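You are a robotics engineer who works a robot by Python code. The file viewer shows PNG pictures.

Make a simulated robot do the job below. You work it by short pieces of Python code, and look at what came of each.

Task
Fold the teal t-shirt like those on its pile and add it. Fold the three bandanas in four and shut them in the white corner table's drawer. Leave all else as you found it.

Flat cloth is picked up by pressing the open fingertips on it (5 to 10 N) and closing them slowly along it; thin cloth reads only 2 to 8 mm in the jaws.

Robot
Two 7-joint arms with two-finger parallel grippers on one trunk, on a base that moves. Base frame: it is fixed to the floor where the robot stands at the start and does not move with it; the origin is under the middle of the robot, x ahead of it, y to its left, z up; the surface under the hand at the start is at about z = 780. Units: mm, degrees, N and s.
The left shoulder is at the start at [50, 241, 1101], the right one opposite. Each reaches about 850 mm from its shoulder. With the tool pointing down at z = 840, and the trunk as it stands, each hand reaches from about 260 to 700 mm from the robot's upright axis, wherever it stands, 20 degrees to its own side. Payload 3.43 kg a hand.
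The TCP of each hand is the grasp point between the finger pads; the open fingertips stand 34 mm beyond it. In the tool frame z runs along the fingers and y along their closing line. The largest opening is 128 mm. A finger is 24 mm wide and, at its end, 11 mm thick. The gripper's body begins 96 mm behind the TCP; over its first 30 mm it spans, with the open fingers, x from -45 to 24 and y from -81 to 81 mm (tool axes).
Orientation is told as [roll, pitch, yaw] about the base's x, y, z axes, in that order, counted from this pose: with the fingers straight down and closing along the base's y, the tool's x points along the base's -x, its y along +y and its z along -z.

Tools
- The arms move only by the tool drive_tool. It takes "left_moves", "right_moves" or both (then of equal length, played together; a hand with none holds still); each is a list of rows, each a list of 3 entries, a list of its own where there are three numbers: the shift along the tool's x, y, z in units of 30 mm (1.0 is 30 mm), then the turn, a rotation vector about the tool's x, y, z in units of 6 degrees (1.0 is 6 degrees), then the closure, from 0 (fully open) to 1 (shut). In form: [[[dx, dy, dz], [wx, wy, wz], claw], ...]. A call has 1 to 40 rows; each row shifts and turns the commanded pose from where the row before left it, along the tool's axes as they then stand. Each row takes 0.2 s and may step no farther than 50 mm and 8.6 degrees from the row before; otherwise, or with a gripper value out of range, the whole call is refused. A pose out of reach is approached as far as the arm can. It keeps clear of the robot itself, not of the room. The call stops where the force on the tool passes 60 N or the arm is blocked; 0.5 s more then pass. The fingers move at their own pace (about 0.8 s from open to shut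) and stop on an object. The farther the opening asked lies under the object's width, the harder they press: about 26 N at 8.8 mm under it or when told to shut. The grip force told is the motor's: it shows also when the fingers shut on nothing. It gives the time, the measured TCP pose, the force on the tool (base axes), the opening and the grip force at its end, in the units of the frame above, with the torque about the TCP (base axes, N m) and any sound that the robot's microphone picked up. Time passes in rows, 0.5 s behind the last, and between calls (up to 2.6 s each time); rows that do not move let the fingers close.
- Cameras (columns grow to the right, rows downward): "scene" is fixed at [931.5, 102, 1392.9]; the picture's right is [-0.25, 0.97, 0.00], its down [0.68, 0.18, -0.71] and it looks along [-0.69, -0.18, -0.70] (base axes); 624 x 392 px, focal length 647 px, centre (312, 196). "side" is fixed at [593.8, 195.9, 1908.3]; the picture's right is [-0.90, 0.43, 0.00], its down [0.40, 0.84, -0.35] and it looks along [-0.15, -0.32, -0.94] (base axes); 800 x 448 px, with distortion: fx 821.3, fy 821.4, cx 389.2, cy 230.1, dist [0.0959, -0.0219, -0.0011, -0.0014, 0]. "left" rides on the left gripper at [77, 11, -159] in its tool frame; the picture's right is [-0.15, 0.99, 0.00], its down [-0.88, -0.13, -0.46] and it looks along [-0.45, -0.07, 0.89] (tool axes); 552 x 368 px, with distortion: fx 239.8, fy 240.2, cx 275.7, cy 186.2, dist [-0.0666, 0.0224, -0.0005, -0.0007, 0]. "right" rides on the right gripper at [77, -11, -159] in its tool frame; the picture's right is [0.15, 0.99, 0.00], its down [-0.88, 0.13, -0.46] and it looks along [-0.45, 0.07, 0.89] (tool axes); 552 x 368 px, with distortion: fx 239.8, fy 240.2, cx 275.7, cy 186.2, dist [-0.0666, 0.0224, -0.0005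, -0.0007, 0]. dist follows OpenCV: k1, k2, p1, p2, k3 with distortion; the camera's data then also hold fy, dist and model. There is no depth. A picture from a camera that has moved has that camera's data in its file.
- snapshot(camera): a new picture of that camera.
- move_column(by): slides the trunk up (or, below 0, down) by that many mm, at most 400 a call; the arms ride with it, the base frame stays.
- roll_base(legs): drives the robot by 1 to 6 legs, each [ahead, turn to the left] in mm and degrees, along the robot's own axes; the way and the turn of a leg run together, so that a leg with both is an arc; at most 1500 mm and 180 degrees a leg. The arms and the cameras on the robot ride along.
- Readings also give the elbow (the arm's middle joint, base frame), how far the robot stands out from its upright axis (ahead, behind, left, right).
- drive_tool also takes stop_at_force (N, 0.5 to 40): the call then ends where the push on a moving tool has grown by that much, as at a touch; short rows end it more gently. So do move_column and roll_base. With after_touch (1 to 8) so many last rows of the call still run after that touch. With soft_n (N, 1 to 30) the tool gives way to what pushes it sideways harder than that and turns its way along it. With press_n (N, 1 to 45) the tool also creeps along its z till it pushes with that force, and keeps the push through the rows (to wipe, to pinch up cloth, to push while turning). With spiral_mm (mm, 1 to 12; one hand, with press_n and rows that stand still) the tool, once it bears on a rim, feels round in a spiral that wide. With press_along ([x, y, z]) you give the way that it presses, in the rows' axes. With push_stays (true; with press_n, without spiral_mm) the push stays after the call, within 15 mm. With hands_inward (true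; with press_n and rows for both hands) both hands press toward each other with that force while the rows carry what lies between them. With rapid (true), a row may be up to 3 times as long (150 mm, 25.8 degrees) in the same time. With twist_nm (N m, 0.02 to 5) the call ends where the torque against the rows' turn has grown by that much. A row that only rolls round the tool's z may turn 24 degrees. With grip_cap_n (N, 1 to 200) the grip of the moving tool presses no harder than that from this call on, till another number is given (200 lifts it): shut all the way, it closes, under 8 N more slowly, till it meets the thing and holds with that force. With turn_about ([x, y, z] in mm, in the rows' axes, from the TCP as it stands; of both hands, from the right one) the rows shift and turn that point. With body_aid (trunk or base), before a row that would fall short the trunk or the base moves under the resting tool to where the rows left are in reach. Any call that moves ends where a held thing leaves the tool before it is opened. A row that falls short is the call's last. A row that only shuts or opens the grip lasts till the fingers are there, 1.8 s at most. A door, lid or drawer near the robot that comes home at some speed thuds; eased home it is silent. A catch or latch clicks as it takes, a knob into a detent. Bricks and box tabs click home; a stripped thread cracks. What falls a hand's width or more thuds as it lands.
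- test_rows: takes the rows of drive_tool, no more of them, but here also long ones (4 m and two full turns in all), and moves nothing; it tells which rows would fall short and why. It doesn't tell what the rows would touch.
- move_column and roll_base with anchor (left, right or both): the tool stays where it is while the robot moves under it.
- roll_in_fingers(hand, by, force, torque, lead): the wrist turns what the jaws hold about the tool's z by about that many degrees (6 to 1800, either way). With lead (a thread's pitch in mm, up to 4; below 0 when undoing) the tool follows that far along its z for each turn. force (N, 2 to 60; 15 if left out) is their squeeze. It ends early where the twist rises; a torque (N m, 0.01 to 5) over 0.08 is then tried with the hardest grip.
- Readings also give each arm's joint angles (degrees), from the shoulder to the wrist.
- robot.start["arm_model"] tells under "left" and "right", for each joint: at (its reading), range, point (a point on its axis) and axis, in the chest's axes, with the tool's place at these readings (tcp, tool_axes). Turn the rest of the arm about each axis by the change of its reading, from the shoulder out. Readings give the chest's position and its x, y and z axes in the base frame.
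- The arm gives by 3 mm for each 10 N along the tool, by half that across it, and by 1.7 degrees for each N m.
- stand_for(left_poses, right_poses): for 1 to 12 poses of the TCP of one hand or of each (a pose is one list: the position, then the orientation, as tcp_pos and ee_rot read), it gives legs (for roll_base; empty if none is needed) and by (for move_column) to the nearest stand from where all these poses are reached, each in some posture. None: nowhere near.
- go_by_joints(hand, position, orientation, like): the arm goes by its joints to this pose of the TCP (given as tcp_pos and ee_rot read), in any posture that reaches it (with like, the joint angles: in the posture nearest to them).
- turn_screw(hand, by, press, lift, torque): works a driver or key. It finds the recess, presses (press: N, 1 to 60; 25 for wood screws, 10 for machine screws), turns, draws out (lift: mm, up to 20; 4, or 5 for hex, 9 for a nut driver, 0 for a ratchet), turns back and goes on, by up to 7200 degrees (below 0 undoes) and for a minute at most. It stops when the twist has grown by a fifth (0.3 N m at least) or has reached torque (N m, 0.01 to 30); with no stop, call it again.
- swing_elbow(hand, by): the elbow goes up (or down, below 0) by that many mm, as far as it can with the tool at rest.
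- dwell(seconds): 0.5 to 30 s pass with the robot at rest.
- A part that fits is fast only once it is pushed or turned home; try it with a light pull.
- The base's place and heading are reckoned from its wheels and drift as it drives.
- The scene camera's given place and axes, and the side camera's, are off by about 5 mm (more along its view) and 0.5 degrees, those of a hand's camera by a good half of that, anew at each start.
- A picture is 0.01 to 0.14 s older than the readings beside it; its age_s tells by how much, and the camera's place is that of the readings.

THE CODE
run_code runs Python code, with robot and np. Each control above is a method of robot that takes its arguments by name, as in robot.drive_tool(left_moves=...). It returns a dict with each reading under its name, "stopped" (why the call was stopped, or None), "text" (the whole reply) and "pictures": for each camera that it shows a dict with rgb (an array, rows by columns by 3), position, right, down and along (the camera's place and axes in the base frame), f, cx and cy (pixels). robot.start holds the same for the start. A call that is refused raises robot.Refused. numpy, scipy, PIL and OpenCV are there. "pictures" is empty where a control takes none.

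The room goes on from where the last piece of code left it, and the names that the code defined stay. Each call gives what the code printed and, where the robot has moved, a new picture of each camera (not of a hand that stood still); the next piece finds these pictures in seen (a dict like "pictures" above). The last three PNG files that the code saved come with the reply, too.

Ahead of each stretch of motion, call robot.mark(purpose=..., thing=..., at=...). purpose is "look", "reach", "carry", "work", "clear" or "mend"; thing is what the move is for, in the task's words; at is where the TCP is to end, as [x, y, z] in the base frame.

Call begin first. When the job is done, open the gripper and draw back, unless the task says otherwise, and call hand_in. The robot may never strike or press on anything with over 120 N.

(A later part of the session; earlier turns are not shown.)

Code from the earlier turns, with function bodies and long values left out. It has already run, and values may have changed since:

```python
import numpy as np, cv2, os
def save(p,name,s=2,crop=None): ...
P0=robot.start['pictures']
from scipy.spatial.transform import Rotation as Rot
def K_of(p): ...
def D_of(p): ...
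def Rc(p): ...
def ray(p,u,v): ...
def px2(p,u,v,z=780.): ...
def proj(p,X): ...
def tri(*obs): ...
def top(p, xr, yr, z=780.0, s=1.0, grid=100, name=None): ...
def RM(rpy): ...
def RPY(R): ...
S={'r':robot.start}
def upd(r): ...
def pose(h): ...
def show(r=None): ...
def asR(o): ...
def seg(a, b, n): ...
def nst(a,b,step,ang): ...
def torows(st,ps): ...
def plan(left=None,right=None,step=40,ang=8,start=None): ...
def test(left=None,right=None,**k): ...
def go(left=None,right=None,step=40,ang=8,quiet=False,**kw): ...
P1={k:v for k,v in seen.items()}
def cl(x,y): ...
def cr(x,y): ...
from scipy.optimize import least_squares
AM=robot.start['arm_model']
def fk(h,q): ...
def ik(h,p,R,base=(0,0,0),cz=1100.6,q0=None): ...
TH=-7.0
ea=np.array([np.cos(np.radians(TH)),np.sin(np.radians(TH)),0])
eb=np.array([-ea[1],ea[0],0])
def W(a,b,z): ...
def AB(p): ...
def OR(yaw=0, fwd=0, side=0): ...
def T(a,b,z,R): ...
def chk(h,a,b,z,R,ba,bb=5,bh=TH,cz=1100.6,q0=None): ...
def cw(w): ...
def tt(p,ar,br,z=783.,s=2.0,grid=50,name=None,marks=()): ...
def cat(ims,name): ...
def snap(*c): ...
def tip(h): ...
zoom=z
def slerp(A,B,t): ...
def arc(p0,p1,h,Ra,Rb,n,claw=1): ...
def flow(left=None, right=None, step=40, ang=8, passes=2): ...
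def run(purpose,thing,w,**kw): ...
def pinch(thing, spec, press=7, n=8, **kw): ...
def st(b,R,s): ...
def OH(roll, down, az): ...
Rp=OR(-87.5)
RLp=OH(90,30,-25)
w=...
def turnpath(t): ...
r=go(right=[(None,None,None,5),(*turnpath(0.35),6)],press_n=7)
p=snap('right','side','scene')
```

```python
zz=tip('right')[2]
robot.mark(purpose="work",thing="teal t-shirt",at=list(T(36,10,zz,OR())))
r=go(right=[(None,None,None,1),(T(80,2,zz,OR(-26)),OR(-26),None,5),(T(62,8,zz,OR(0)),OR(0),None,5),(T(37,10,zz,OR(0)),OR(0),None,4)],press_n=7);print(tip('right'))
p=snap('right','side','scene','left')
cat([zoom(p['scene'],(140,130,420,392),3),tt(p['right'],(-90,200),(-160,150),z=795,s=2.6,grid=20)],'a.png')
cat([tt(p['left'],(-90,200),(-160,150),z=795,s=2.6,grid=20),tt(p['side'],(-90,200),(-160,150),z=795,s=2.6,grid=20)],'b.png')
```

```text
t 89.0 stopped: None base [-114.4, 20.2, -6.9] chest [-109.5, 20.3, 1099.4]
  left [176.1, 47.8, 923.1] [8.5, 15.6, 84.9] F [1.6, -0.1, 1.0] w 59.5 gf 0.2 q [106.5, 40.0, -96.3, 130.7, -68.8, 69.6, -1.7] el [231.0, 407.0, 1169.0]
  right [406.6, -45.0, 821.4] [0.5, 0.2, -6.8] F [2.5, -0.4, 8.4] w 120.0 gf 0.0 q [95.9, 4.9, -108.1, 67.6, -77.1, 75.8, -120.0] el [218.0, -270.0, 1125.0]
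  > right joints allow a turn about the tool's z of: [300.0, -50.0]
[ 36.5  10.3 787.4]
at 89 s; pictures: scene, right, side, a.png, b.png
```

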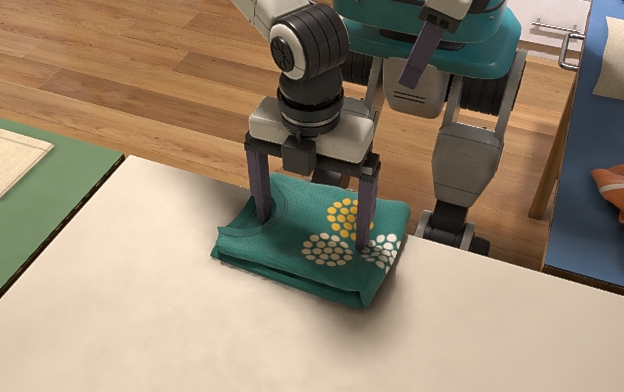

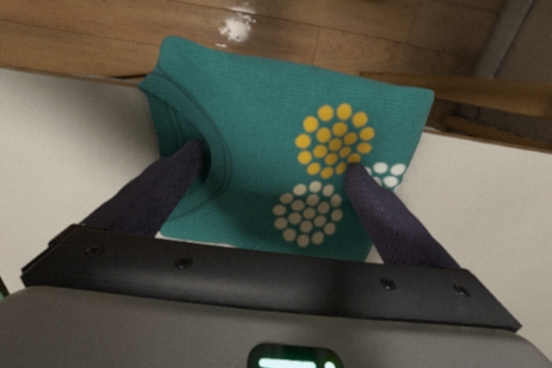

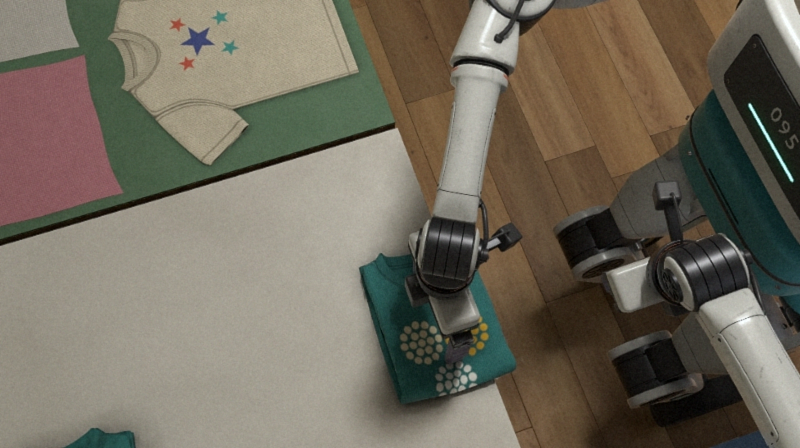

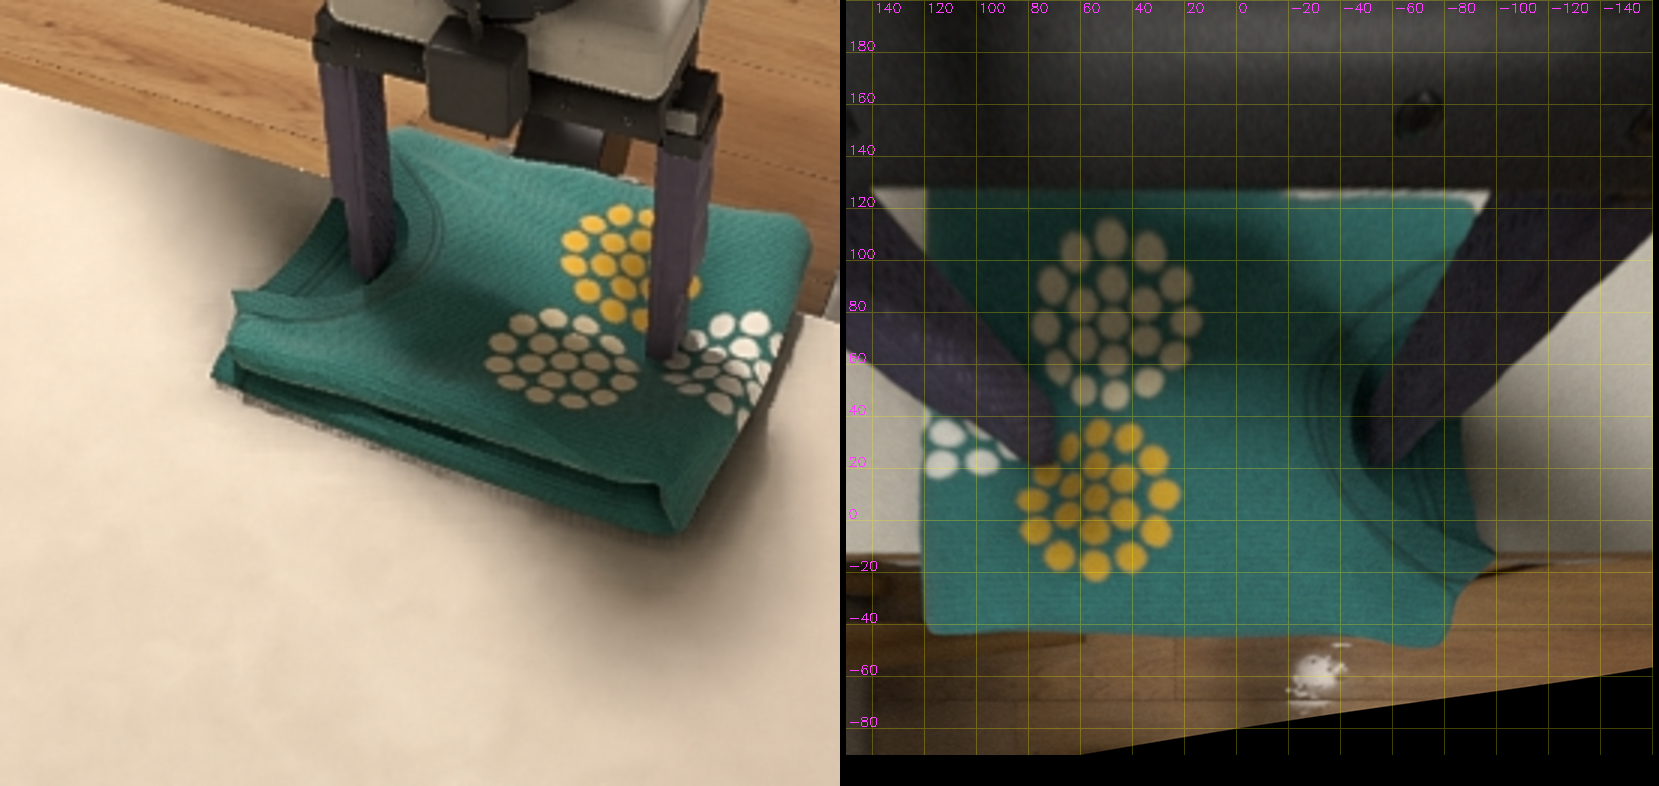

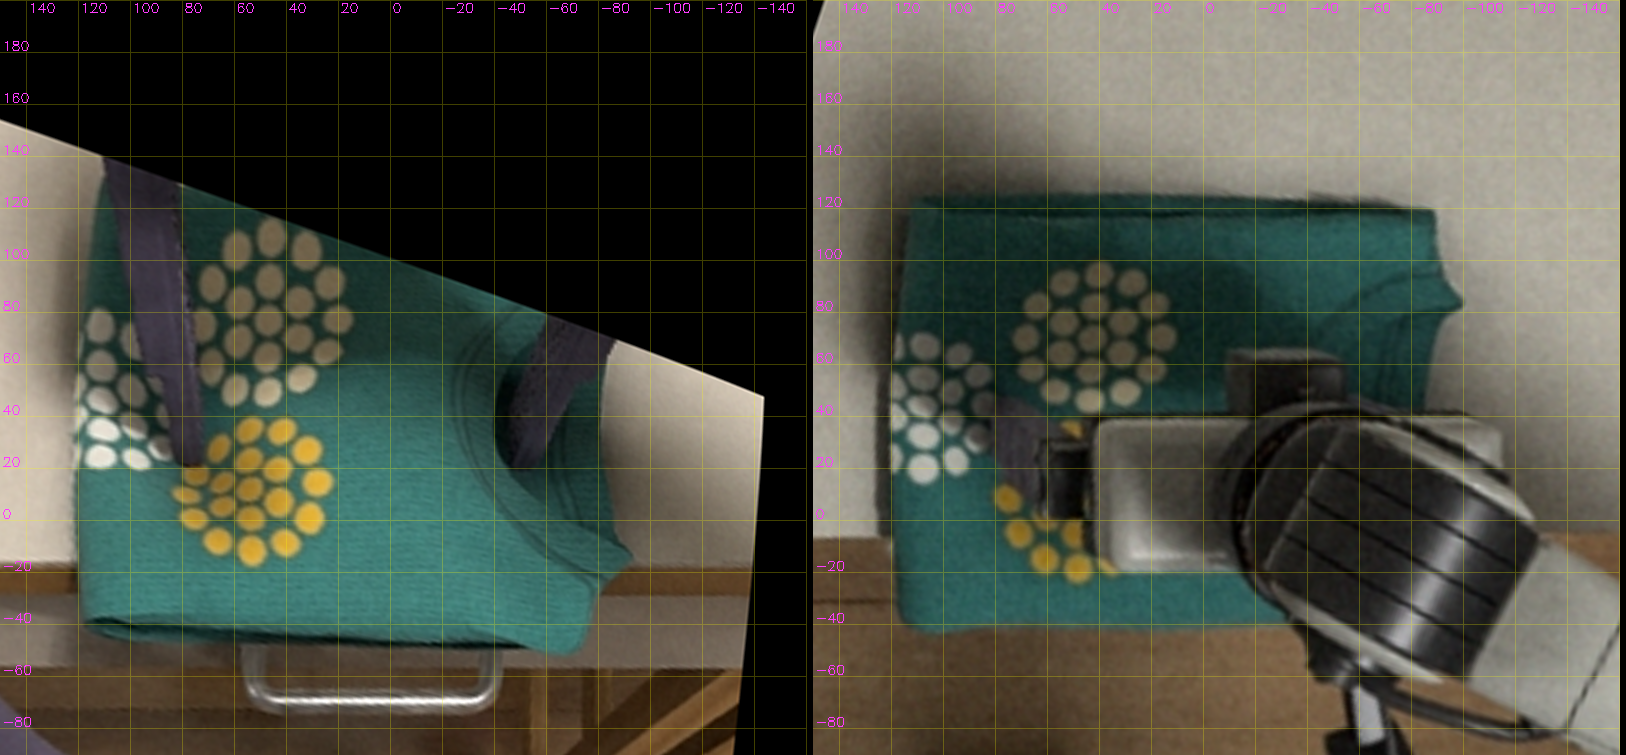

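```python
RLc=OH(90,14,-28);RRc=OH(-90,14,28)
c=cw(56)
wl=[None,None,(T(-75,110,880,OH(90,60,-25)),OH(90,60,-25),c),(T(-55,140,835,OH(90,30,-28)),OH(90,30,-28),c),(T(-62,125,797,RLc),RLc,c)]
wr=[(T(29,10,tip('right')[2],OR()),OR(),None,2),(T(29,10,830,OR()),OR(),cw(116),2),(T(-10,-70,870,OH(-50,60,10)),OH(-50,60,10),cw(80)),(T(-50,-105,835,OH(-90,30,28)),OH(-90,30,28),c),(T(-62,-85,797,RRc),RRc,c)]
t=test(left=wl,right=wr)
ba=-483
q=chk('left',-62,125,797,RLc,ba,12,q0=S['r']['left_joint angles']);q=chk('left',-19,84,795,RLc,ba,12,q0=q)
q=chk('right',-62,-85,797,RRc,ba,12,q0=[100,40,-110,130,-80,55,0]);q=chk('right',-19,-44,795,RRc,ba,12,q0=q)
```

```text
19 rows: left hand would fall short: row 13, 14, 15, 16, 17, 18, 19 (row 13: joint 4 at its end (1 is at the shoulder); short by 6.0 mm and 3.0 degrees; another posture of the arm reaches the last pose; with body_aid the robot looks for a place from which the rows are in reach)
right hand would fall short: row 16, 17 (row 16: joint 4, 5 at its end (1 is at the shoulder); short by 7.0 mm and 4.0 degrees; another posture of the arm reaches the last pose; with body_aid the robot looks for a place from which the rows are in reach)
left (-62, 125, 797) err 0.0 [ -31.   24.  -13.  134. -162.   21.  -95.] elbow [ -82.  364. -253.] wrist [ 190.  236. -238.]
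left (-19, 84, 795) err 0.0 [ -21.   13.  -17.  128. -162.   28. -103.] elbow [ -43.  304. -290.] wrist [ 233.  195. -240.]
right (-62, -85, 797) err 0.0 [ -31.   20.  -15.  134. -162.   23. -100.] elbow [ -85. -341. -262.] wrist [ 190. -220. -238.]
right (-19, -44, 795) err 0.0 [ -22.    8.  -18.  127. -162.   29. -108.] elbow [ -47. -276. -293.] wrist [ 233. -179. -240.]
at 90 s; pictures: scene, side
```

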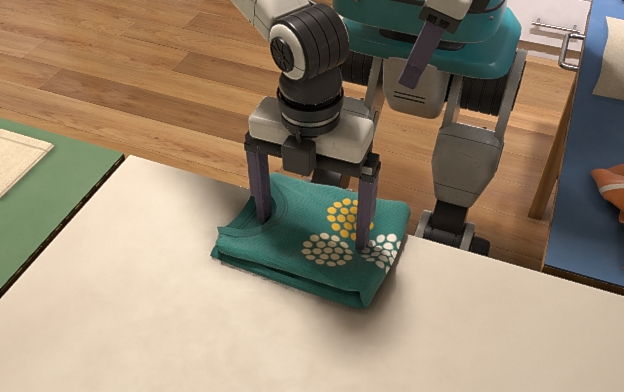

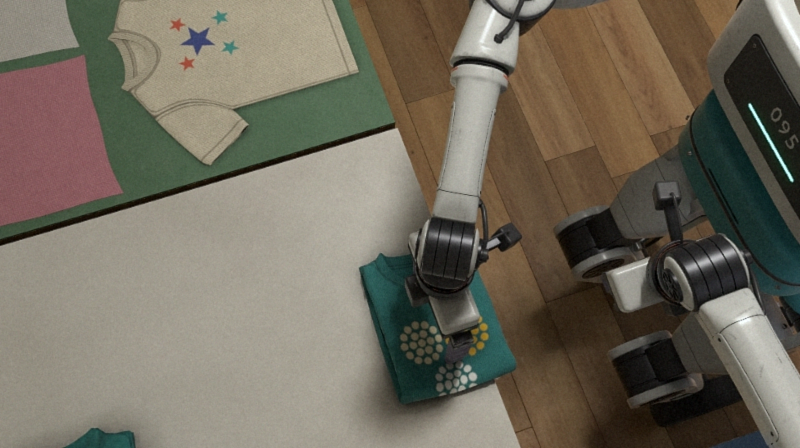

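```python
def track(h,wps,ba,bb=12,q0=None,cz=1100.):
    q=q0
    for (a,b,z,R) in wps:
        q=chk(h,a,b,z,R,ba,bb,cz=cz,q0=q)
    return q
for dn in(30,38):
    print('down',dn)
    RLc=OH(90,dn,-25);RRc=OH(-90,dn,25)
    ql=track('left',[(-55,110,800,RLc),(-8,84,790,RLc),(40,150,980,RLc)],-483,q0=S['r']['left_joint angles'])
    qr=track('right',[(-55,-70,800,RRc),(-8,-44,790,RRc),(40,22,980,RRc)],-483,q0=[100,40,-110,130,-80,55,0])
    track('left',[(620,202,975,OH(90,22,-25)),(505,202,835,RLc)],-190,q0=ql);track('right',[(620,74,975,OH(-90,22,25)),(505,74,835,RRc)],-190,q0=qr)
```

```text
down 30
left (-55, 110, 800) err 5.2 [ -26.  -21.   -2.  141. -162.   66. -132.] elbow [ -58.  129. -269.] wrist [ 216.  202. -168.]
left (-8, 84, 790) err 18.2 [ -17.  -21.   -2.  131. -162.   64. -131.] elbow [ -16.  129. -282.] wrist [ 263.  189. -187.]
left (40, 150, 980) err 0.0 [  27.   -6.    2.  137. -162.  107. -102.] elbow [ 208.  210. -266.] wrist [311. 237.  15.]
right (-55, -70, 800) err 12.8 [ -27.  -21.   -4.  140. -162.   64. -132.] elbow [ -63. -129. -267.] wrist [ 215. -194. -173.]
right (-8, -44, 790) err 25.1 [ -18.  -21.   -3.  130. -162.   62. -131.] elbow [ -20. -129. -281.] wrist [ 263. -179. -191.]
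right (40, 22, 980) err 0.0 [  49.   16.  -47.  128. -162.   94.  -49.] elbow [ 288. -310. -187.] wrist [311. -89.  15.]
left (620, 202, 975) err 0.0 [  56.    1.   10.   65. -151.   62. -125.] elbow [ 318.  249. -157.] wrist [583. 296. -24.]
left (505, 202, 835) err 0.0 [  29.   -1.   10.   91. -153.   69. -123.] elbow [ 217.  239. -262.] wrist [ 483.  289. -130.]
right (620, 74, 975) err 0.0 [  72.   -1.  -53.   50. -151.   39.  -67.] elbow [ 348. -220.  -86.] wrist [583. -44. -24.]
right (505, 74, 835) err 0.0 [  62.   13.  -73.   79. -162.   48.  -38.] elbow [ 323. -291. -139.] wrist [ 483.  -37. -130.]
down 38
left (-55, 110, 800) err 20.7 [   0.   33.  -26.  142. -162.   72.  -68.] elbow [  69.  405. -263.] wrist [ 249.  207. -125.]
left (-8, 84, 790) err 18.6 [  41.   46.  -67.  131. -162.   67.  -36.] elbow [ 204.  453. -167.] wrist [ 297.  169. -129.]
left (40, 150, 980) err 0.0 [  63.   54.  -48.  132. -126.   77.  -46.] elbow [229. 483. -78.] wrist [330. 228.  46.]
right (-55, -70, 800) err 26.5 [  25.   47.  -52.  141. -162.   72.  -44.] elbow [ 155. -457. -197.] wrist [ 256. -187. -115.]
right (-8, -44, 790) err 20.3 [  66.   44.  -93.  130. -162.   66.  -16.] elbow [ 265. -444.  -96.] wrist [ 297. -146. -125.]
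right (40, 22, 980) err 0.0 [  87.   29.  -78.  123. -134.   80.  -21.] elbow [ 330. -376.   -9.] wrist [330. -80.  46.]
left (620, 202, 975) err 0.0 [  67.   31.  -49.   65. -116.   37.  -95.] elbow [306. 390. -93.] wrist [583. 296. -24.]
left (505, 202, 835) err 0.0 [  53.   42.  -53.   89. -128.   48.  -76.] elbow [ 249.  438. -134.] wrist [502. 280. -99.]
right (620, 74, 975) err 0.0 [  84.    4.  -83.   50. -138.   31.  -46.] elbow [ 359. -245.  -28.] wrist [583. -44. -24.]
right (505, 74, 835) err 0.0 [  77.   12.  -89.   75. -143.   48.  -34.] elbow [ 349. -285.  -70.] wrist [502. -28. -99.]
at 90 s; pictures: none, as the robot has not moved
```

```python
def ike(h,p,R,base,cz,ez_rel):
    # IK with a wished elbow height relative to the chest
    B=Rot.from_euler('z',base[2],degrees=True).as_matrix()
    pc=B.T@(np.array(p,float)-[base[0],base[1],cz]);Rc_=B.T@R
    q0=np.array([80,30,-90,90,-110,55,-30.]);lo,hi=np.array(AM[h]['range']).T;lo=lo.copy();hi=hi.copy();lo[4]=-200
    def f(q):
        a,A,pts=fk(h,q);return np.r_[a-pc,Rot.from_matrix(A.T@Rc_).as_rotvec()*300,(pts[3][2]-ez_rel)*0.1]
    s=least_squares(f,q0,bounds=(lo,hi),max_nfev=80);return s.x,np.linalg.norm(s.fun[:6])
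for ba,cz in((-483,930),(-560,1000),(-600,1000),(-640,1100),(-640,1000),(-700,1100)):
  for dn,az in((20,25),(28,25),(28,35)):
    B=W(ba,12,0);R=OH(90,dn,-az);o=[]
    for (a,b,z) in((-55,108,800),(-10,84,790)):
        q,e=ike('left',T(a,b,z,R),R,(B[0],B[1],TH),cz,min(-20,900-cz+40));o.append((round(e),q.round()))
    print(ba,cz,dn,az,o)
```

```text
-483 930 20 25 [(68, array([  85.,   59.,  -96.,  144., -167.,   58.,   -8.])), (18, array([  85.,   52.,  -99.,  144., -172.,   67.,   -3.]))]
-483 930 28 25 [(54, array([  83.,   55.,  -79.,  144., -140.,   70.,  -21.])), (8, array([  84.,   51.,  -87.,  144., -153.,   71.,  -13.]))]
-483 930 28 35 [(38, array([  80.,   69.,  -78.,  144., -133.,   49.,  -37.])), (0, array([  83.,   61.,  -86.,  143., -147.,   54.,  -25.]))]
-560 1000 20 25 [(0, array([  71.,   58.,  -97.,  139., -185.,   57.,   -4.])), (0, array([  75.,   50.,  -99.,  129., -183.,   55.,   -2.]))]
-560 1000 28 25 [(0, array([  71.,   57.,  -88.,  138., -165.,   60.,  -16.])), (0, array([  74.,   49.,  -90.,  128., -164.,   57.,  -15.]))]
-560 1000 28 35 [(0, array([  66.,   64.,  -81.,  135., -155.,   43.,  -31.])), (0, array([  72.,   55.,  -87.,  125., -155.,   41.,  -30.]))]
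-600 1000 20 25 [(0, array([  72.,   56.,  -95.,  131., -181.,   52.,   -6.])), (0, array([  75.,   48.,  -97.,  121., -180.,   49.,   -4.]))]
-600 1000 28 25 [(0, array([  72.,   55.,  -86.,  131., -162.,   55.,  -19.])), (0, array([  75.,   47.,  -89.,  120., -161.,   52.,  -19.]))]
-600 1000 28 35 [(0, array([  69.,   60.,  -81.,  127., -150.,   40.,  -36.])), (0, array([  73.,   51.,  -86.,  116., -150.,   37.,  -35.]))]
-640 1100 20 25 [(0, array([  42.,   48.,  -74.,  113., -193.,   39.,  -15.])), (0, array([  49.,   40.,  -78.,  102., -191.,   36.,  -13.]))]
-640 1100 28 25 [(0, array([  43.,   46.,  -68.,  114., -172.,   45.,  -32.])), (0, array([  49.,   39.,  -72.,  102., -170.,   41.,  -32.]))]
-640 1100 28 35 [(0, array([  40.,   49.,  -61.,  110., -154.,   33.,  -54.])), (0, array([  47.,   41.,  -67.,   99., -152.,   30.,  -55.]))]
-640 1000 20 25 [(0, array([  73.,   53.,  -93.,  123., -178.,   46.,   -8.])), (0, array([  76.,   45.,  -95.,  112., -177.,   43.,   -7.]))]
-640 1000 28 25 [(0, array([  73.,   52.,  -85.,  122., -158.,   51.,  -23.])), (0, array([  75.,   44.,  -88.,  111., -157.,   47.,  -24.]))]
-640 1000 28 35 [(0, array([  71.,   56.,  -82.,  118., -145.,   37.,  -41.])), (0, array([  74.,   48.,  -85.,  107., -144.,   34.,  -42.]))]
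-700 1100 20 25 [(0, array([  47.,   42.,  -72.,  100., -185.,   32.,  -20.])), (0, array([  52.,   34.,  -75.,   88., -185.,   28.,  -19.]))]
-700 1100 28 25 [(0, array([  48.,   41.,  -67.,  101., -164.,   39.,  -40.])), (0, array([  52.,   33.,  -69.,   88., -162.,   35.,  -42.]))]
-700 1100 28 35 [(0, array([  46.,   42.,  -62.,   97., -142.,   29.,  -67.])), (0, array([  51.,   34.,  -65.,   83., -137.,   27.,  -72.]))]
at 90 s; pictures: none, as the robot has not moved
```

```python
def basenow():
    c=S['r']['chest position'];ax=np.array(S['r']['chest axes']);return (c[0],c[1],S['r']['robot x, y, heading'][2]),c[2]
def jpath(h,q0,q1,n=10,pr=True):
    (bx,by,bh),cz=basenow();B=Rot.from_euler('z',bh,degrees=True).as_matrix();o=np.array([bx,by,cz]);out=[]
    for t in np.arange(1,n+1)/n:
        q=np.array(q0)+(np.array(q1)-q0)*t;p,R,pts=fk(h,q);p=B@p+o;R=B@R;out.append((p,R,None))
        if pr: print(h,'%.1f'%t,'tip',AB(p+34*R[:,2]).round(),'wrist',AB(B@pts[5]+o).round(),'elbow',AB(B@pts[3]+o).round(),'cam',AB(p+R@[90,0,-159]).round())
    return out
bs,cz=basenow()
RLc=OH(-90,14,-25);RRc=OH(90,14,25)
qL,e,_=ik('left',T(-72,110,797,RLc),RLc,bs,cz,[25,50,-80,130,-35,-55,-7]);print(qL.round(),e)
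qR,e,_=ik('right',T(-72,-70,797,RRc),RRc,bs,cz,[25,50,-80,130,-35,-55,-7]);print(qR.round(),e)
jpath('left',S['r']['left_joint angles'],qL)
qr0,e,_=ik('right',T(20,-60,900,OR(-20)),OR(-20),bs,cz,S['r']['right_joint angles']);print(qr0.round())
jpath('right',qr0,qR);
```

```text
[ 19.  58. -81. 135. -52. -53.   2.] 0.0012931782777031117
[ 20.  55. -81. 135. -51. -55.  -1.] 0.0010317069065118377
left 0.1 tip [-234.   12.  890.] wrist [-166.  146. 1114.] elbow [-192.  445. 1131.] cam [-171.   30. 1093.]
left 0.2 tip [-247.  -32.  903.] wrist [-165.  154. 1081.] elbow [-196.  453. 1094.] cam [-158.   36. 1084.]
left 0.3 tip [-244.  -66.  923.] wrist [-169.  163. 1047.] elbow [-206.  461. 1060.] cam [-143.   50. 1071.]
left 0.4 tip [-225.  -85.  941.] wrist [-178.  171. 1014.] elbow [-221.  468. 1029.] cam [-128.   70. 1051.]
left 0.5 tip [-193.  -89.  951.] wrist [-190.  179.  982.] elbow [-240.  475. 1001.] cam [-117.   96. 1023.]
left 0.6 tip [-155.  -77.  948.] wrist [-207.  187.  952.] elbow [-263.  482.  977.] cam [-112.  127.  989.]
left 0.7 tip [-116.  -50.  929.] wrist [-228.  196.  924.] elbow [-288.  488.  958.] cam [-118.  162.  951.]
left 0.8 tip [-85.  -8. 894.] wrist [-252.  204.  900.] elbow [-315.  495.  944.] cam [-134.  199.  911.]
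left 0.9 tip [-69.  46. 848.] wrist [-280.  212.  879.] elbow [-344.  501.  935.] cam [-164.  235.  874.]
left 1.0 tip [-72. 110. 797.] wrist [-310.  221.  862.] elbow [-372.  507.  931.] cam [-204.  271.  844.]
[ 109.   18. -106.   81.  -70.   84. -101.]
right 0.1 tip [ -9.  -1. 848.] wrist [  11.  -71. 1108.] elbow [-142. -327. 1149.] cam [ -73.   -9. 1051.]
right 0.2 tip [-42.  54. 820.] wrist [  -8.  -83. 1050.] elbow [-145. -345. 1103.] cam [ -82.    5. 1024.]
right 0.3 tip [-69.  97. 813.] wrist [ -34.  -95. 1000.] elbow [-156. -363. 1060.] cam [ -87.   10. 1007.]
right 0.4 tip [-86. 125. 821.] wrist [ -66. -107.  957.] elbow [-174. -381. 1021.] cam [-88.   3. 995.]
right 0.5 tip [-90. 135. 834.] wrist [-103. -120.  921.] elbow [-198. -398.  986.] cam [-86. -19. 981.]
right 0.6 tip [-83. 126. 844.] wrist [-143. -132.  893.] elbow [-227. -414.  958.] cam [-87. -53. 960.]
right 0.7 tip [-72.  98. 847.] wrist [-185. -145.  874.] elbow [-260. -429.  937.] cam [-95. -95. 933.]
right 0.8 tip [-62.  54. 839.] wrist [-228. -157.  863.] elbow [-295. -444.  923.] cam [-117. -142.  901.]
right 0.9 tip [-60.  -3. 821.] wrist [-270. -169.  859.] elbow [-330. -458.  916.] cam [-153. -189.  869.]
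right 1.0 tip [-72. -70. 797.] wrist [-309. -181.  862.] elbow [-365. -471.  917.] cam [-204. -231.  844.]
at 90 s; pictures: none, as the robot has not moved
```

```python
from scipy.interpolate import CubicSpline
def jspline(h,qs,n):
    (bx,by,bh),cz=basenow();B=Rot.from_euler('z',bh,degrees=True).as_matrix();o=np.array([bx,by,cz]);out=[];info=[]
    cs=CubicSpline(np.linspace(0,1,len(qs)),np.array(qs,float),bc_type='natural')
    for t in np.arange(1,n+1)/n:
        p,R,pts=fk(h,cs(t));p=B@p+o;R=B@R;out.append((p,R,None));info.append(np.r_[AB(p+34*R[:,2]),AB(B@pts[5]+o),AB(B@pts[3]+o)].round())
    return out,np.array(info)
qm=[72,62,-88,108,-60,0,-4]
qr0,e,_=ik('right',T(29,-5,850,OR(-8)),OR(-8),bs,cz,S['r']['right_joint angles'])
qmr=[76,60,-90,106,-60,0,-45]
n=24
fl,il=jspline('left',[S['r']['left_joint angles'],qm,qL],n);fr,ir=jspline('right',[qr0,[100,42,-100,96,-68,48,-85],qmr,[46,60,-84,122,-55,-32,-18],qR],n)
print(np.c_[il,ir][1::2])
zz=tip('right')[2]
wl=[None,None,None]+[(p,R,cw(56)) for p,R,_ in fl]
wr=[(T(29,10,zz,OR()),OR(),None,2),(T(29,10,815,OR()),OR(),None,1),(T(29,-5,850,OR(-8)),OR(-8),cw(110))]+[(p,R,cw(max(56,110-6*i))) for i,(p,R,_) in enumerate(fr)]
t=test(left=wl,right=wr,step=48,ang=8.4)
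```

```text
[[-161.   20.  912. -131.  166. 1137. -204.  458. 1144.   39.  -20.  865.
    28.  -75. 1129. -143. -320. 1164.]
 [ -94.    2.  937.  -96.  200. 1119. -218.  475. 1122.   47.  -28.  887.
    17. -139. 1131. -165. -376. 1156.]
 [ -20.   12.  956.  -71.  238. 1095. -234.  491. 1102.   61.  -29.  914.
     3. -194. 1120. -192. -421. 1138.]
 [  45.   44.  964.  -57.  273. 1064. -250.  503. 1084.   88.  -37.  942.
   -10. -239. 1092. -219. -454. 1112.]
 [  93.   85.  959.  -55.  300. 1029. -265.  512. 1066.  118.  -61.  961.
   -26. -271. 1051. -244. -475. 1084.]
 [ 118.  123.  941.  -64.  316.  990. -279.  518. 1050.  132.  -90.  959.
   -50. -285. 1004. -265. -487. 1058.]
 [ 119.  144.  914.  -84.  318.  951. -291.  521. 1032.  118.  -99.  936.
   -84. -277.  958. -281. -492. 1032.]
 [ 101.  149.  883. -115.  307.  914. -303.  521. 1013.   85.  -90.  906.
  -127. -256.  920. -294. -491. 1007.]
 [  69.  142.  853. -156.  288.  884. -315.  519.  992.   44.  -75.  877.
  -175. -232.  892. -307. -487.  981.]
 [  26.  129.  827. -205.  265.  863. -330.  516.  971.    4.  -67.  850.
  -223. -212.  874. -323. -483.  957.]
 [ -22.  117.  809. -258.  241.  856. -349.  512.  950.  -33.  -66.  823.
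  -267. -195.  864. -342. -477.  936.]
 [ -72.  110.  797. -310.  221.  862. -372.  507.  931.  -72.  -70.  797.
  -309. -181.  862. -365. -471.  917.]]
Traceback (most recent call last):
  File "code42", line 18, in <module>
    t=test(left=wl,right=wr,step=48,ang=8.4)
  File "code3", line 49, in test
    m=plan(left,right,**k);r=robot.test_rows(**m);print(len(next(iter(m.values()))),'rows:',r['text']);return r
                             ~~~~~~~~~~~~~~~^^^^^
Refused: the rows must be a list of 1 to 40 entries
at 90 s; pictures: none, as the robot has not moved
```

```python
def thin(paths,starts,step=45,ang=8.2):
    hs=list(paths);N=len(paths[hs[0]]);out={h:[] for h in hs};cur=dict(starts);i=0
    def ok(j): return all(np.linalg.norm(paths[h][j][0]-cur[h][0])<=step and np.degrees(Rot.from_matrix(cur[h][1].T@paths[h][j][1]).magnitude())<=ang for h in hs)
    while i<N:
        j=i
        while j+1<N and ok(j+1): j+=1
        for h in hs: out[h].append(paths[h][j]);cur[h]=paths[h][j]
        i=j+1
    return out
RL1=OH(-90,3,-25);RR1=OH(90,3,25)
qL1,e,_=ik('left',T(-66,118,872,RL1),RL1,bs,cz,qL);print(qL1.round(),e)
qR1,e,_=ik('right',T(-66,-78,872,RR1),RR1,bs,cz,qR);print(qR1.round(),e)
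qm=[76,62,-92,112,-60,0,-4];qmr=[80,60,-94,108,-60,0,-45]
fl,il=jspline('left',[S['r']['left_joint angles'],qm,qL1],240);fr,ir=jspline('right',[qr0,[102,42,-102,96,-68,48,-85],qmr,[52,60,-90,122,-55,-34,-14],qR1],240)
print(np.c_[il,ir][19::20])
th=thin({'left':fl,'right':fr},{'left':pose('left'),'right':(T(29,-5,850,OR(-8)),OR(-8))})
wl=[None,None,None]+[(p,R,cw(56)) for p,R,_ in th['left']]+[(T(-72,110,797,RLc),RLc,cw(56),3)]
wr=[(T(29,10,zz,OR()),OR(),None,2),(T(29,10,815,OR()),OR(),None,1),(T(29,-5,850,OR(-8)),OR(-8),cw(110))]+[(p,R,cw(max(56,110-6*i))) for i,(p,R,_) in enumerate(th['right'])]+[(T(-72,-70,797,RRc),RRc,cw(56),3)]
print(len(wl))
t=test(left=wl,right=wr,step=48,ang=8.4)
```

```text
[ 20.  62. -79. 140. -63. -54.   8.] 0.0007623762041877436
[ 20.  59. -79. 139. -61. -55.   5.] 0.0006842362715514856
[[-168.   23.  909. -135.  165. 1136. -205.  457. 1148.   43.  -24.  867.
    29.  -76. 1132. -144. -320. 1167.]
 [-109.    2.  932. -104.  196. 1119. -218.  474. 1129.   53.  -35.  889.
    18. -141. 1135. -167. -376. 1162.]
 [ -43.    5.  952.  -82.  229. 1096. -232.  489. 1111.   64.  -36.  915.
     3. -195. 1124. -194. -422. 1146.]
 [  19.   29.  962.  -69.  261. 1068. -248.  502. 1093.   84.  -39.  942.
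   -14. -238. 1096. -220. -454. 1121.]
 [  65.   63.  961.  -67.  286. 1035. -262.  511. 1076.  106.  -55.  961.
   -32. -266. 1056. -244. -476. 1093.]
 [  90.   95.  949.  -77.  301.  999. -276.  518. 1059.  118.  -77.  962.
   -55. -278. 1011. -263. -487. 1068.]
 [  93.  115.  929.  -97.  304.  963. -289.  522. 1041.  110.  -88.  941.
   -87. -271.  965. -276. -491. 1044.]
 [  77.  122.  907. -128.  297.  929. -302.  524. 1022.   84.  -84.  910.
  -126. -253.  925. -285. -490. 1019.]
 [  48.  121.  888. -167.  282.  902. -316.  524. 1002.   47.  -74.  882.
  -172. -232.  896. -297. -487.  993.]
 [  11.  115.  876. -214.  264.  885. -333.  523.  983.    6.  -68.  867.
  -221. -214.  881. -315. -485.  969.]
 [ -28.  113.  871. -263.  247.  879. -353.  521.  964.  -32.  -68.  865.
  -268. -201.  878. -340. -484.  948.]
 [ -66.  118.  872. -310.  232.  886. -377.  518.  948.  -66.  -78.  872.
  -310. -192.  886. -369. -483.  933.]]
36
39 rows: every row is in reach
at 90 s; pictures: scene, side
```

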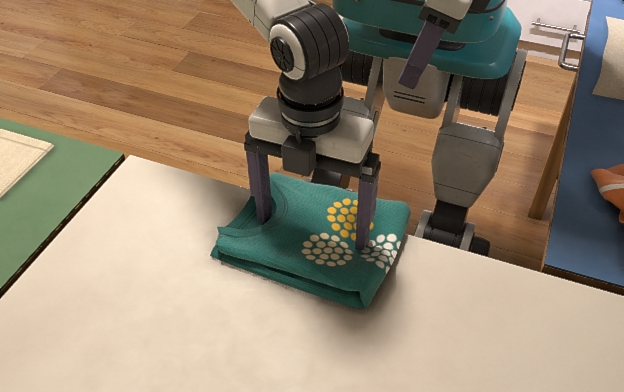

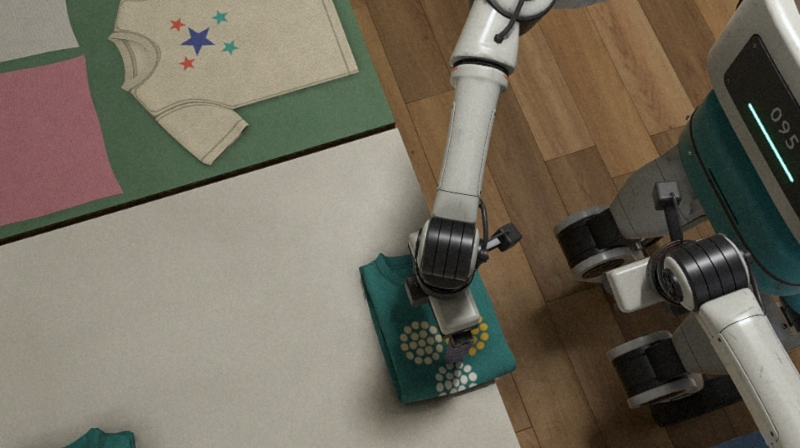

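```python
k=27
robot.mark(purpose="reach",thing="teal t-shirt",at=list(T(-19,-44,795,RRc)))
r=go(left=wl[:k],right=wr[:k],step=48,ang=8.4);print(tip('left'),tip('right'),AB(r['left_elbow']),AB(r['right_elbow']))
```

```text
t 96.7 stopped: None base [-114.4, 20.2, -6.9] chest [-109.1, 20.3, 1099.2]
  left [436.3, 86.8, 908.8] [84.4, 39.3, -140.6] F [-0.9, -1.7, -0.1] w 56.6 gf 0.1 q [64.9, 64.2, -95.5, 117.3, -62.1, -22.8, 2.8] el [140.0, 505.0, 1033.0]
  right [411.1, -160.9, 907.9] [-83.5, 56.3, 127.3] F [-0.1, 0.7, 2.6] w 56.0 gf 0.0 q [58.2, 60.8, -87.9, 117.0, -54.2, -23.4, -24.8] el [22.0, -502.0, 1011.0]
  > left joints allow a turn about the tool's z of: [190.0, -350.0]
  > right joints allow a turn about the tool's z of: [360.0, -170.0]
[ 76.  122.7 906.2] [ 81.7 -83.1 905.8] [-295.   523.5 1033. ] [-289.4 -490.4 1011. ]
at 97 s; pictures: scene, right, left, side
```

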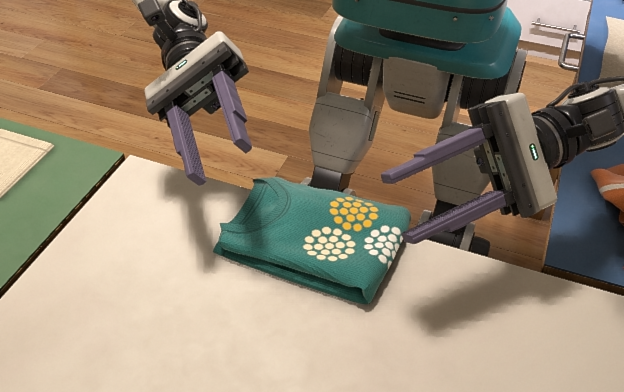

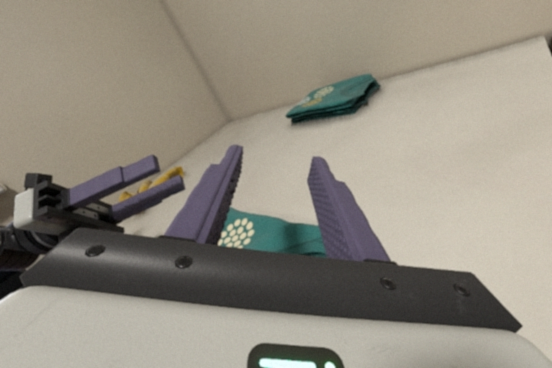

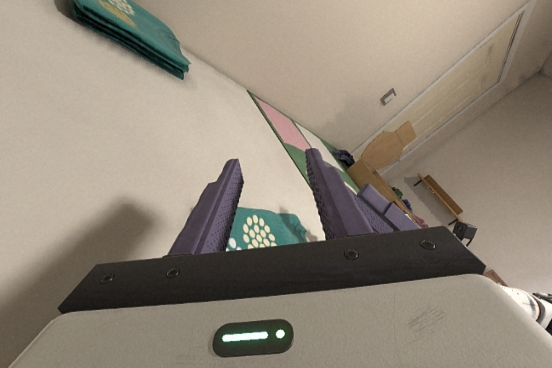

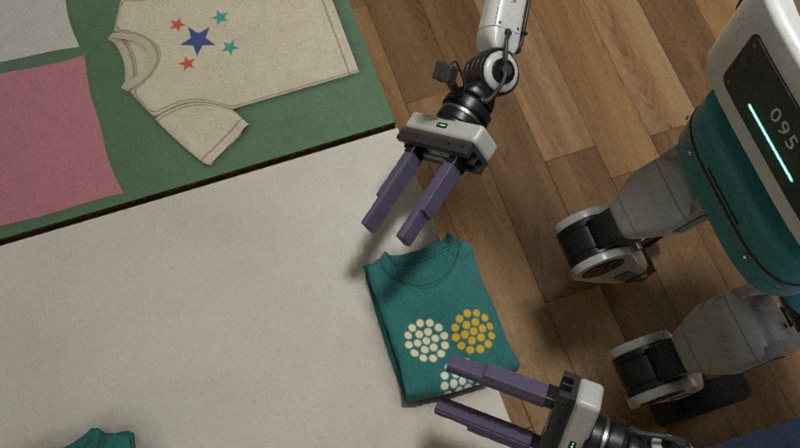

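```python
r=go(left=wl[k:],right=wr[k:],step=48,ang=8.4);print(tip('left'),tip('right'),AB(r['left_elbow']),AB(r['right_elbow']))
p=snap('left','right','side')
cat([np.rot90(zoom(p['left'],(100,0,450,260),3),1),np.rot90(zoom(p['right'],(100,0,450,260),3),-1)],'a.png')
cat([tt(p['side'],(-130,150),(-160,190),z=795,s=3,grid=20)],'b.png')
```

```text
t 100.2 stopped: None base [-114.4, 20.2, -6.9] chest [-109.1, 20.3, 1100.7]
  left [283.5, 85.7, 806.2] [75.7, -0.2, -122.1] F [-1.6, -0.5, 2.4] w 56.6 gf 0.2 q [38.6, 58.4, -101.8, 135.3, -52.1, -61.3, 9.5] el [109.0, 492.0, 958.0]
  right [258.2, -121.4, 806.3] [-76.0, 0.1, 107.7] F [-0.4, 1.6, 1.1] w 56.0 gf 0.0 q [25.6, 54.9, -87.9, 134.7, -51.1, -58.4, 1.4] el [-34.0, -476.0, 925.0]
  > left joints allow a turn about the tool's z of: [200.0, -300.0]
  > right joints allow a turn about the tool's z of: [300.0, -200.0]
[-71.6 110.8 797.8] [-71.4 -70.1 798.1] [-324.2  506.8  958. ] [-348.1 -471.4  925. ]
at 100 s; pictures: scene, right, left, side, a.png, b.png
```

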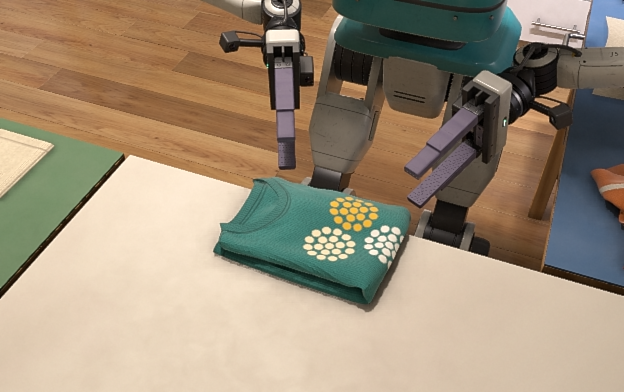

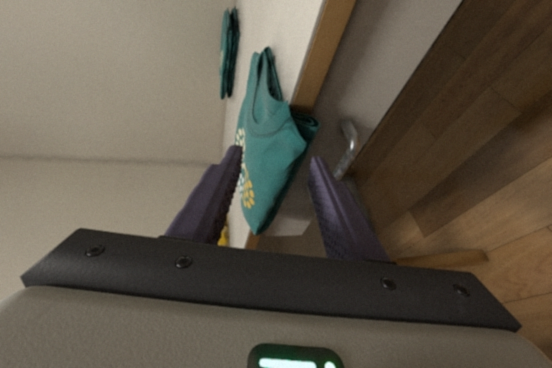

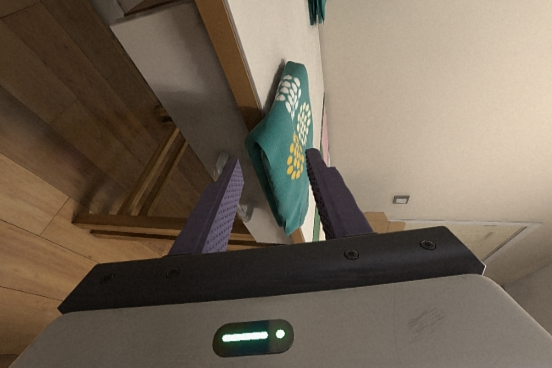

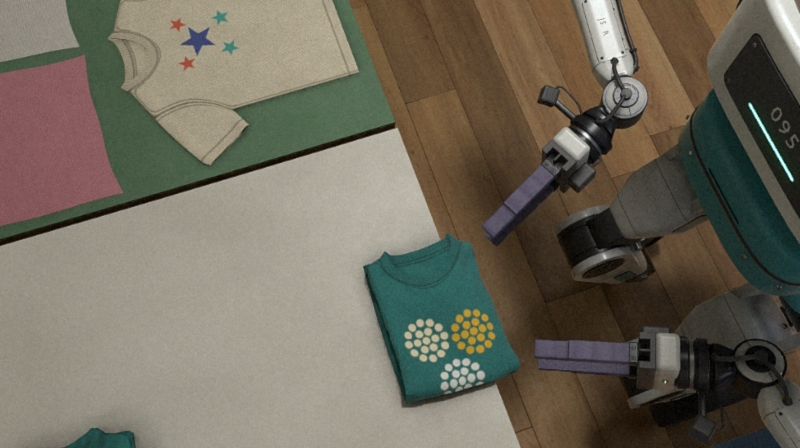

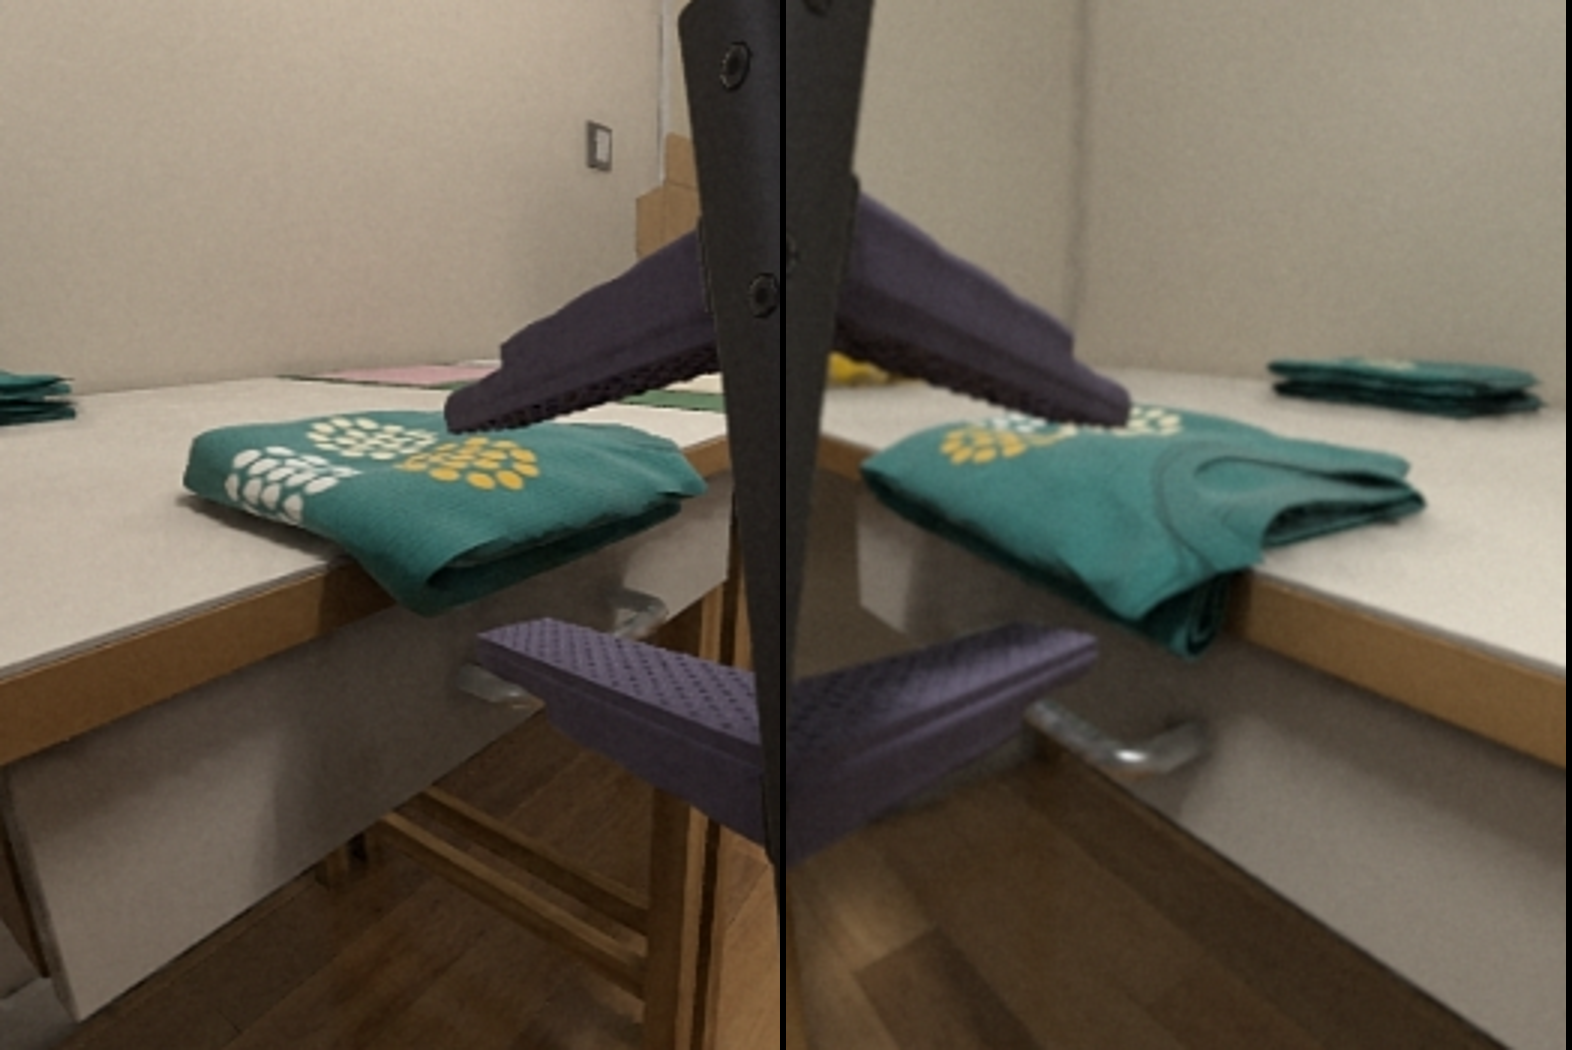

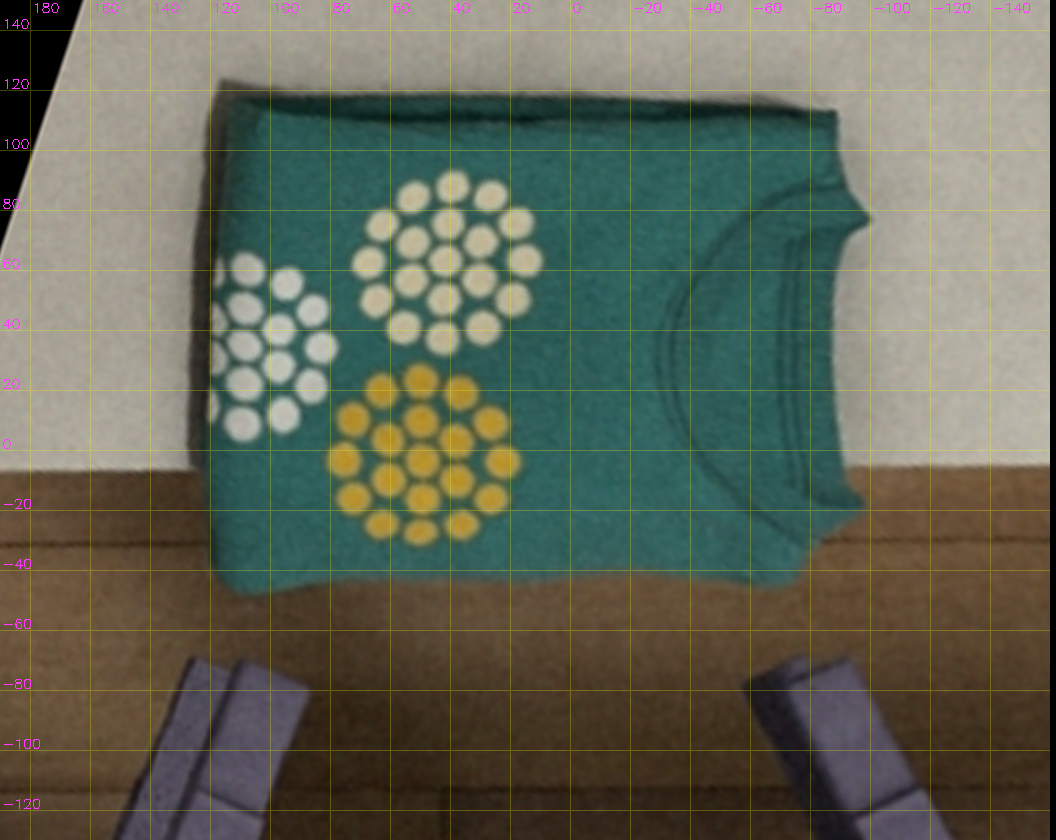

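```python
pl,pr=seen['left'],seen['right']
for n,o in dict(lowR=((pl,288,236),(pr,318.5,124)),topR=((pl,283,229),(pr,305,146)),foldL=((pl,245,139),(pr,256,234))).items():
    X,e=tri(*o);print(n,AB(X),np.round(e,1))
def onb(p,u,v,b):
    o,d=ray(p,u,v);return AB(o+d*(b-AB(o)[1])/(d@eb))
def ona(p,u,v,a):
    o,d=ray(p,u,v);return AB(o+d*(a-AB(o)[0])/(d@ea))
print('lowR on b=-78',onb(pr,318.5,124,-78),'foldL on b=120',onb(pl,245,139,118))
print('edge',[ (ona(pr,u,v,-10.5)) for u,v in((324,0),(290,105),(357,0))],[ona(pl,u,v,-10.5) for u,v in((223,0),(259,110),(195,0))])
print('drawer front',[ona(pl,u,v,-2) for u,v in((111,27),(186,2))],[ona(pr,u,v,-2) for u,v in((462,0),(303,236))])
cat([zoom(pl,(220,110,330,250),7),zoom(pr,(235,90,345,240),7)],'a.png')
```

```text
lowR [-43.3 -96.5 762.8] [2.8 2.8]
topR [-43.7 -68.  763.2] [0.1 0.1]
foldL [-46.7 122.9 774.2] [5.5 5.5]
lowR on b=-78 [-19.8 -78.  745.7] foldL on b=120 [-43.6 118.  766.1]
edge [array([ -10.5, -178.9,  778.9]), array([-10.5, -90.1, 778.7]), array([ -10.5, -184.1,  754.4])] [array([-10.5, 220.3, 776.8]), array([-10.5, 125.6, 775.5]), array([-10.5, 224.6, 755.9])]
drawer front [array([ -2. , 221.6, 664.7]), array([ -2. , 223.5, 743.6])] [array([  -2. , -202. ,  660.8]), array([ -2. , 229.5, 652.1])]
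at 100 s; pictures: a.png
```

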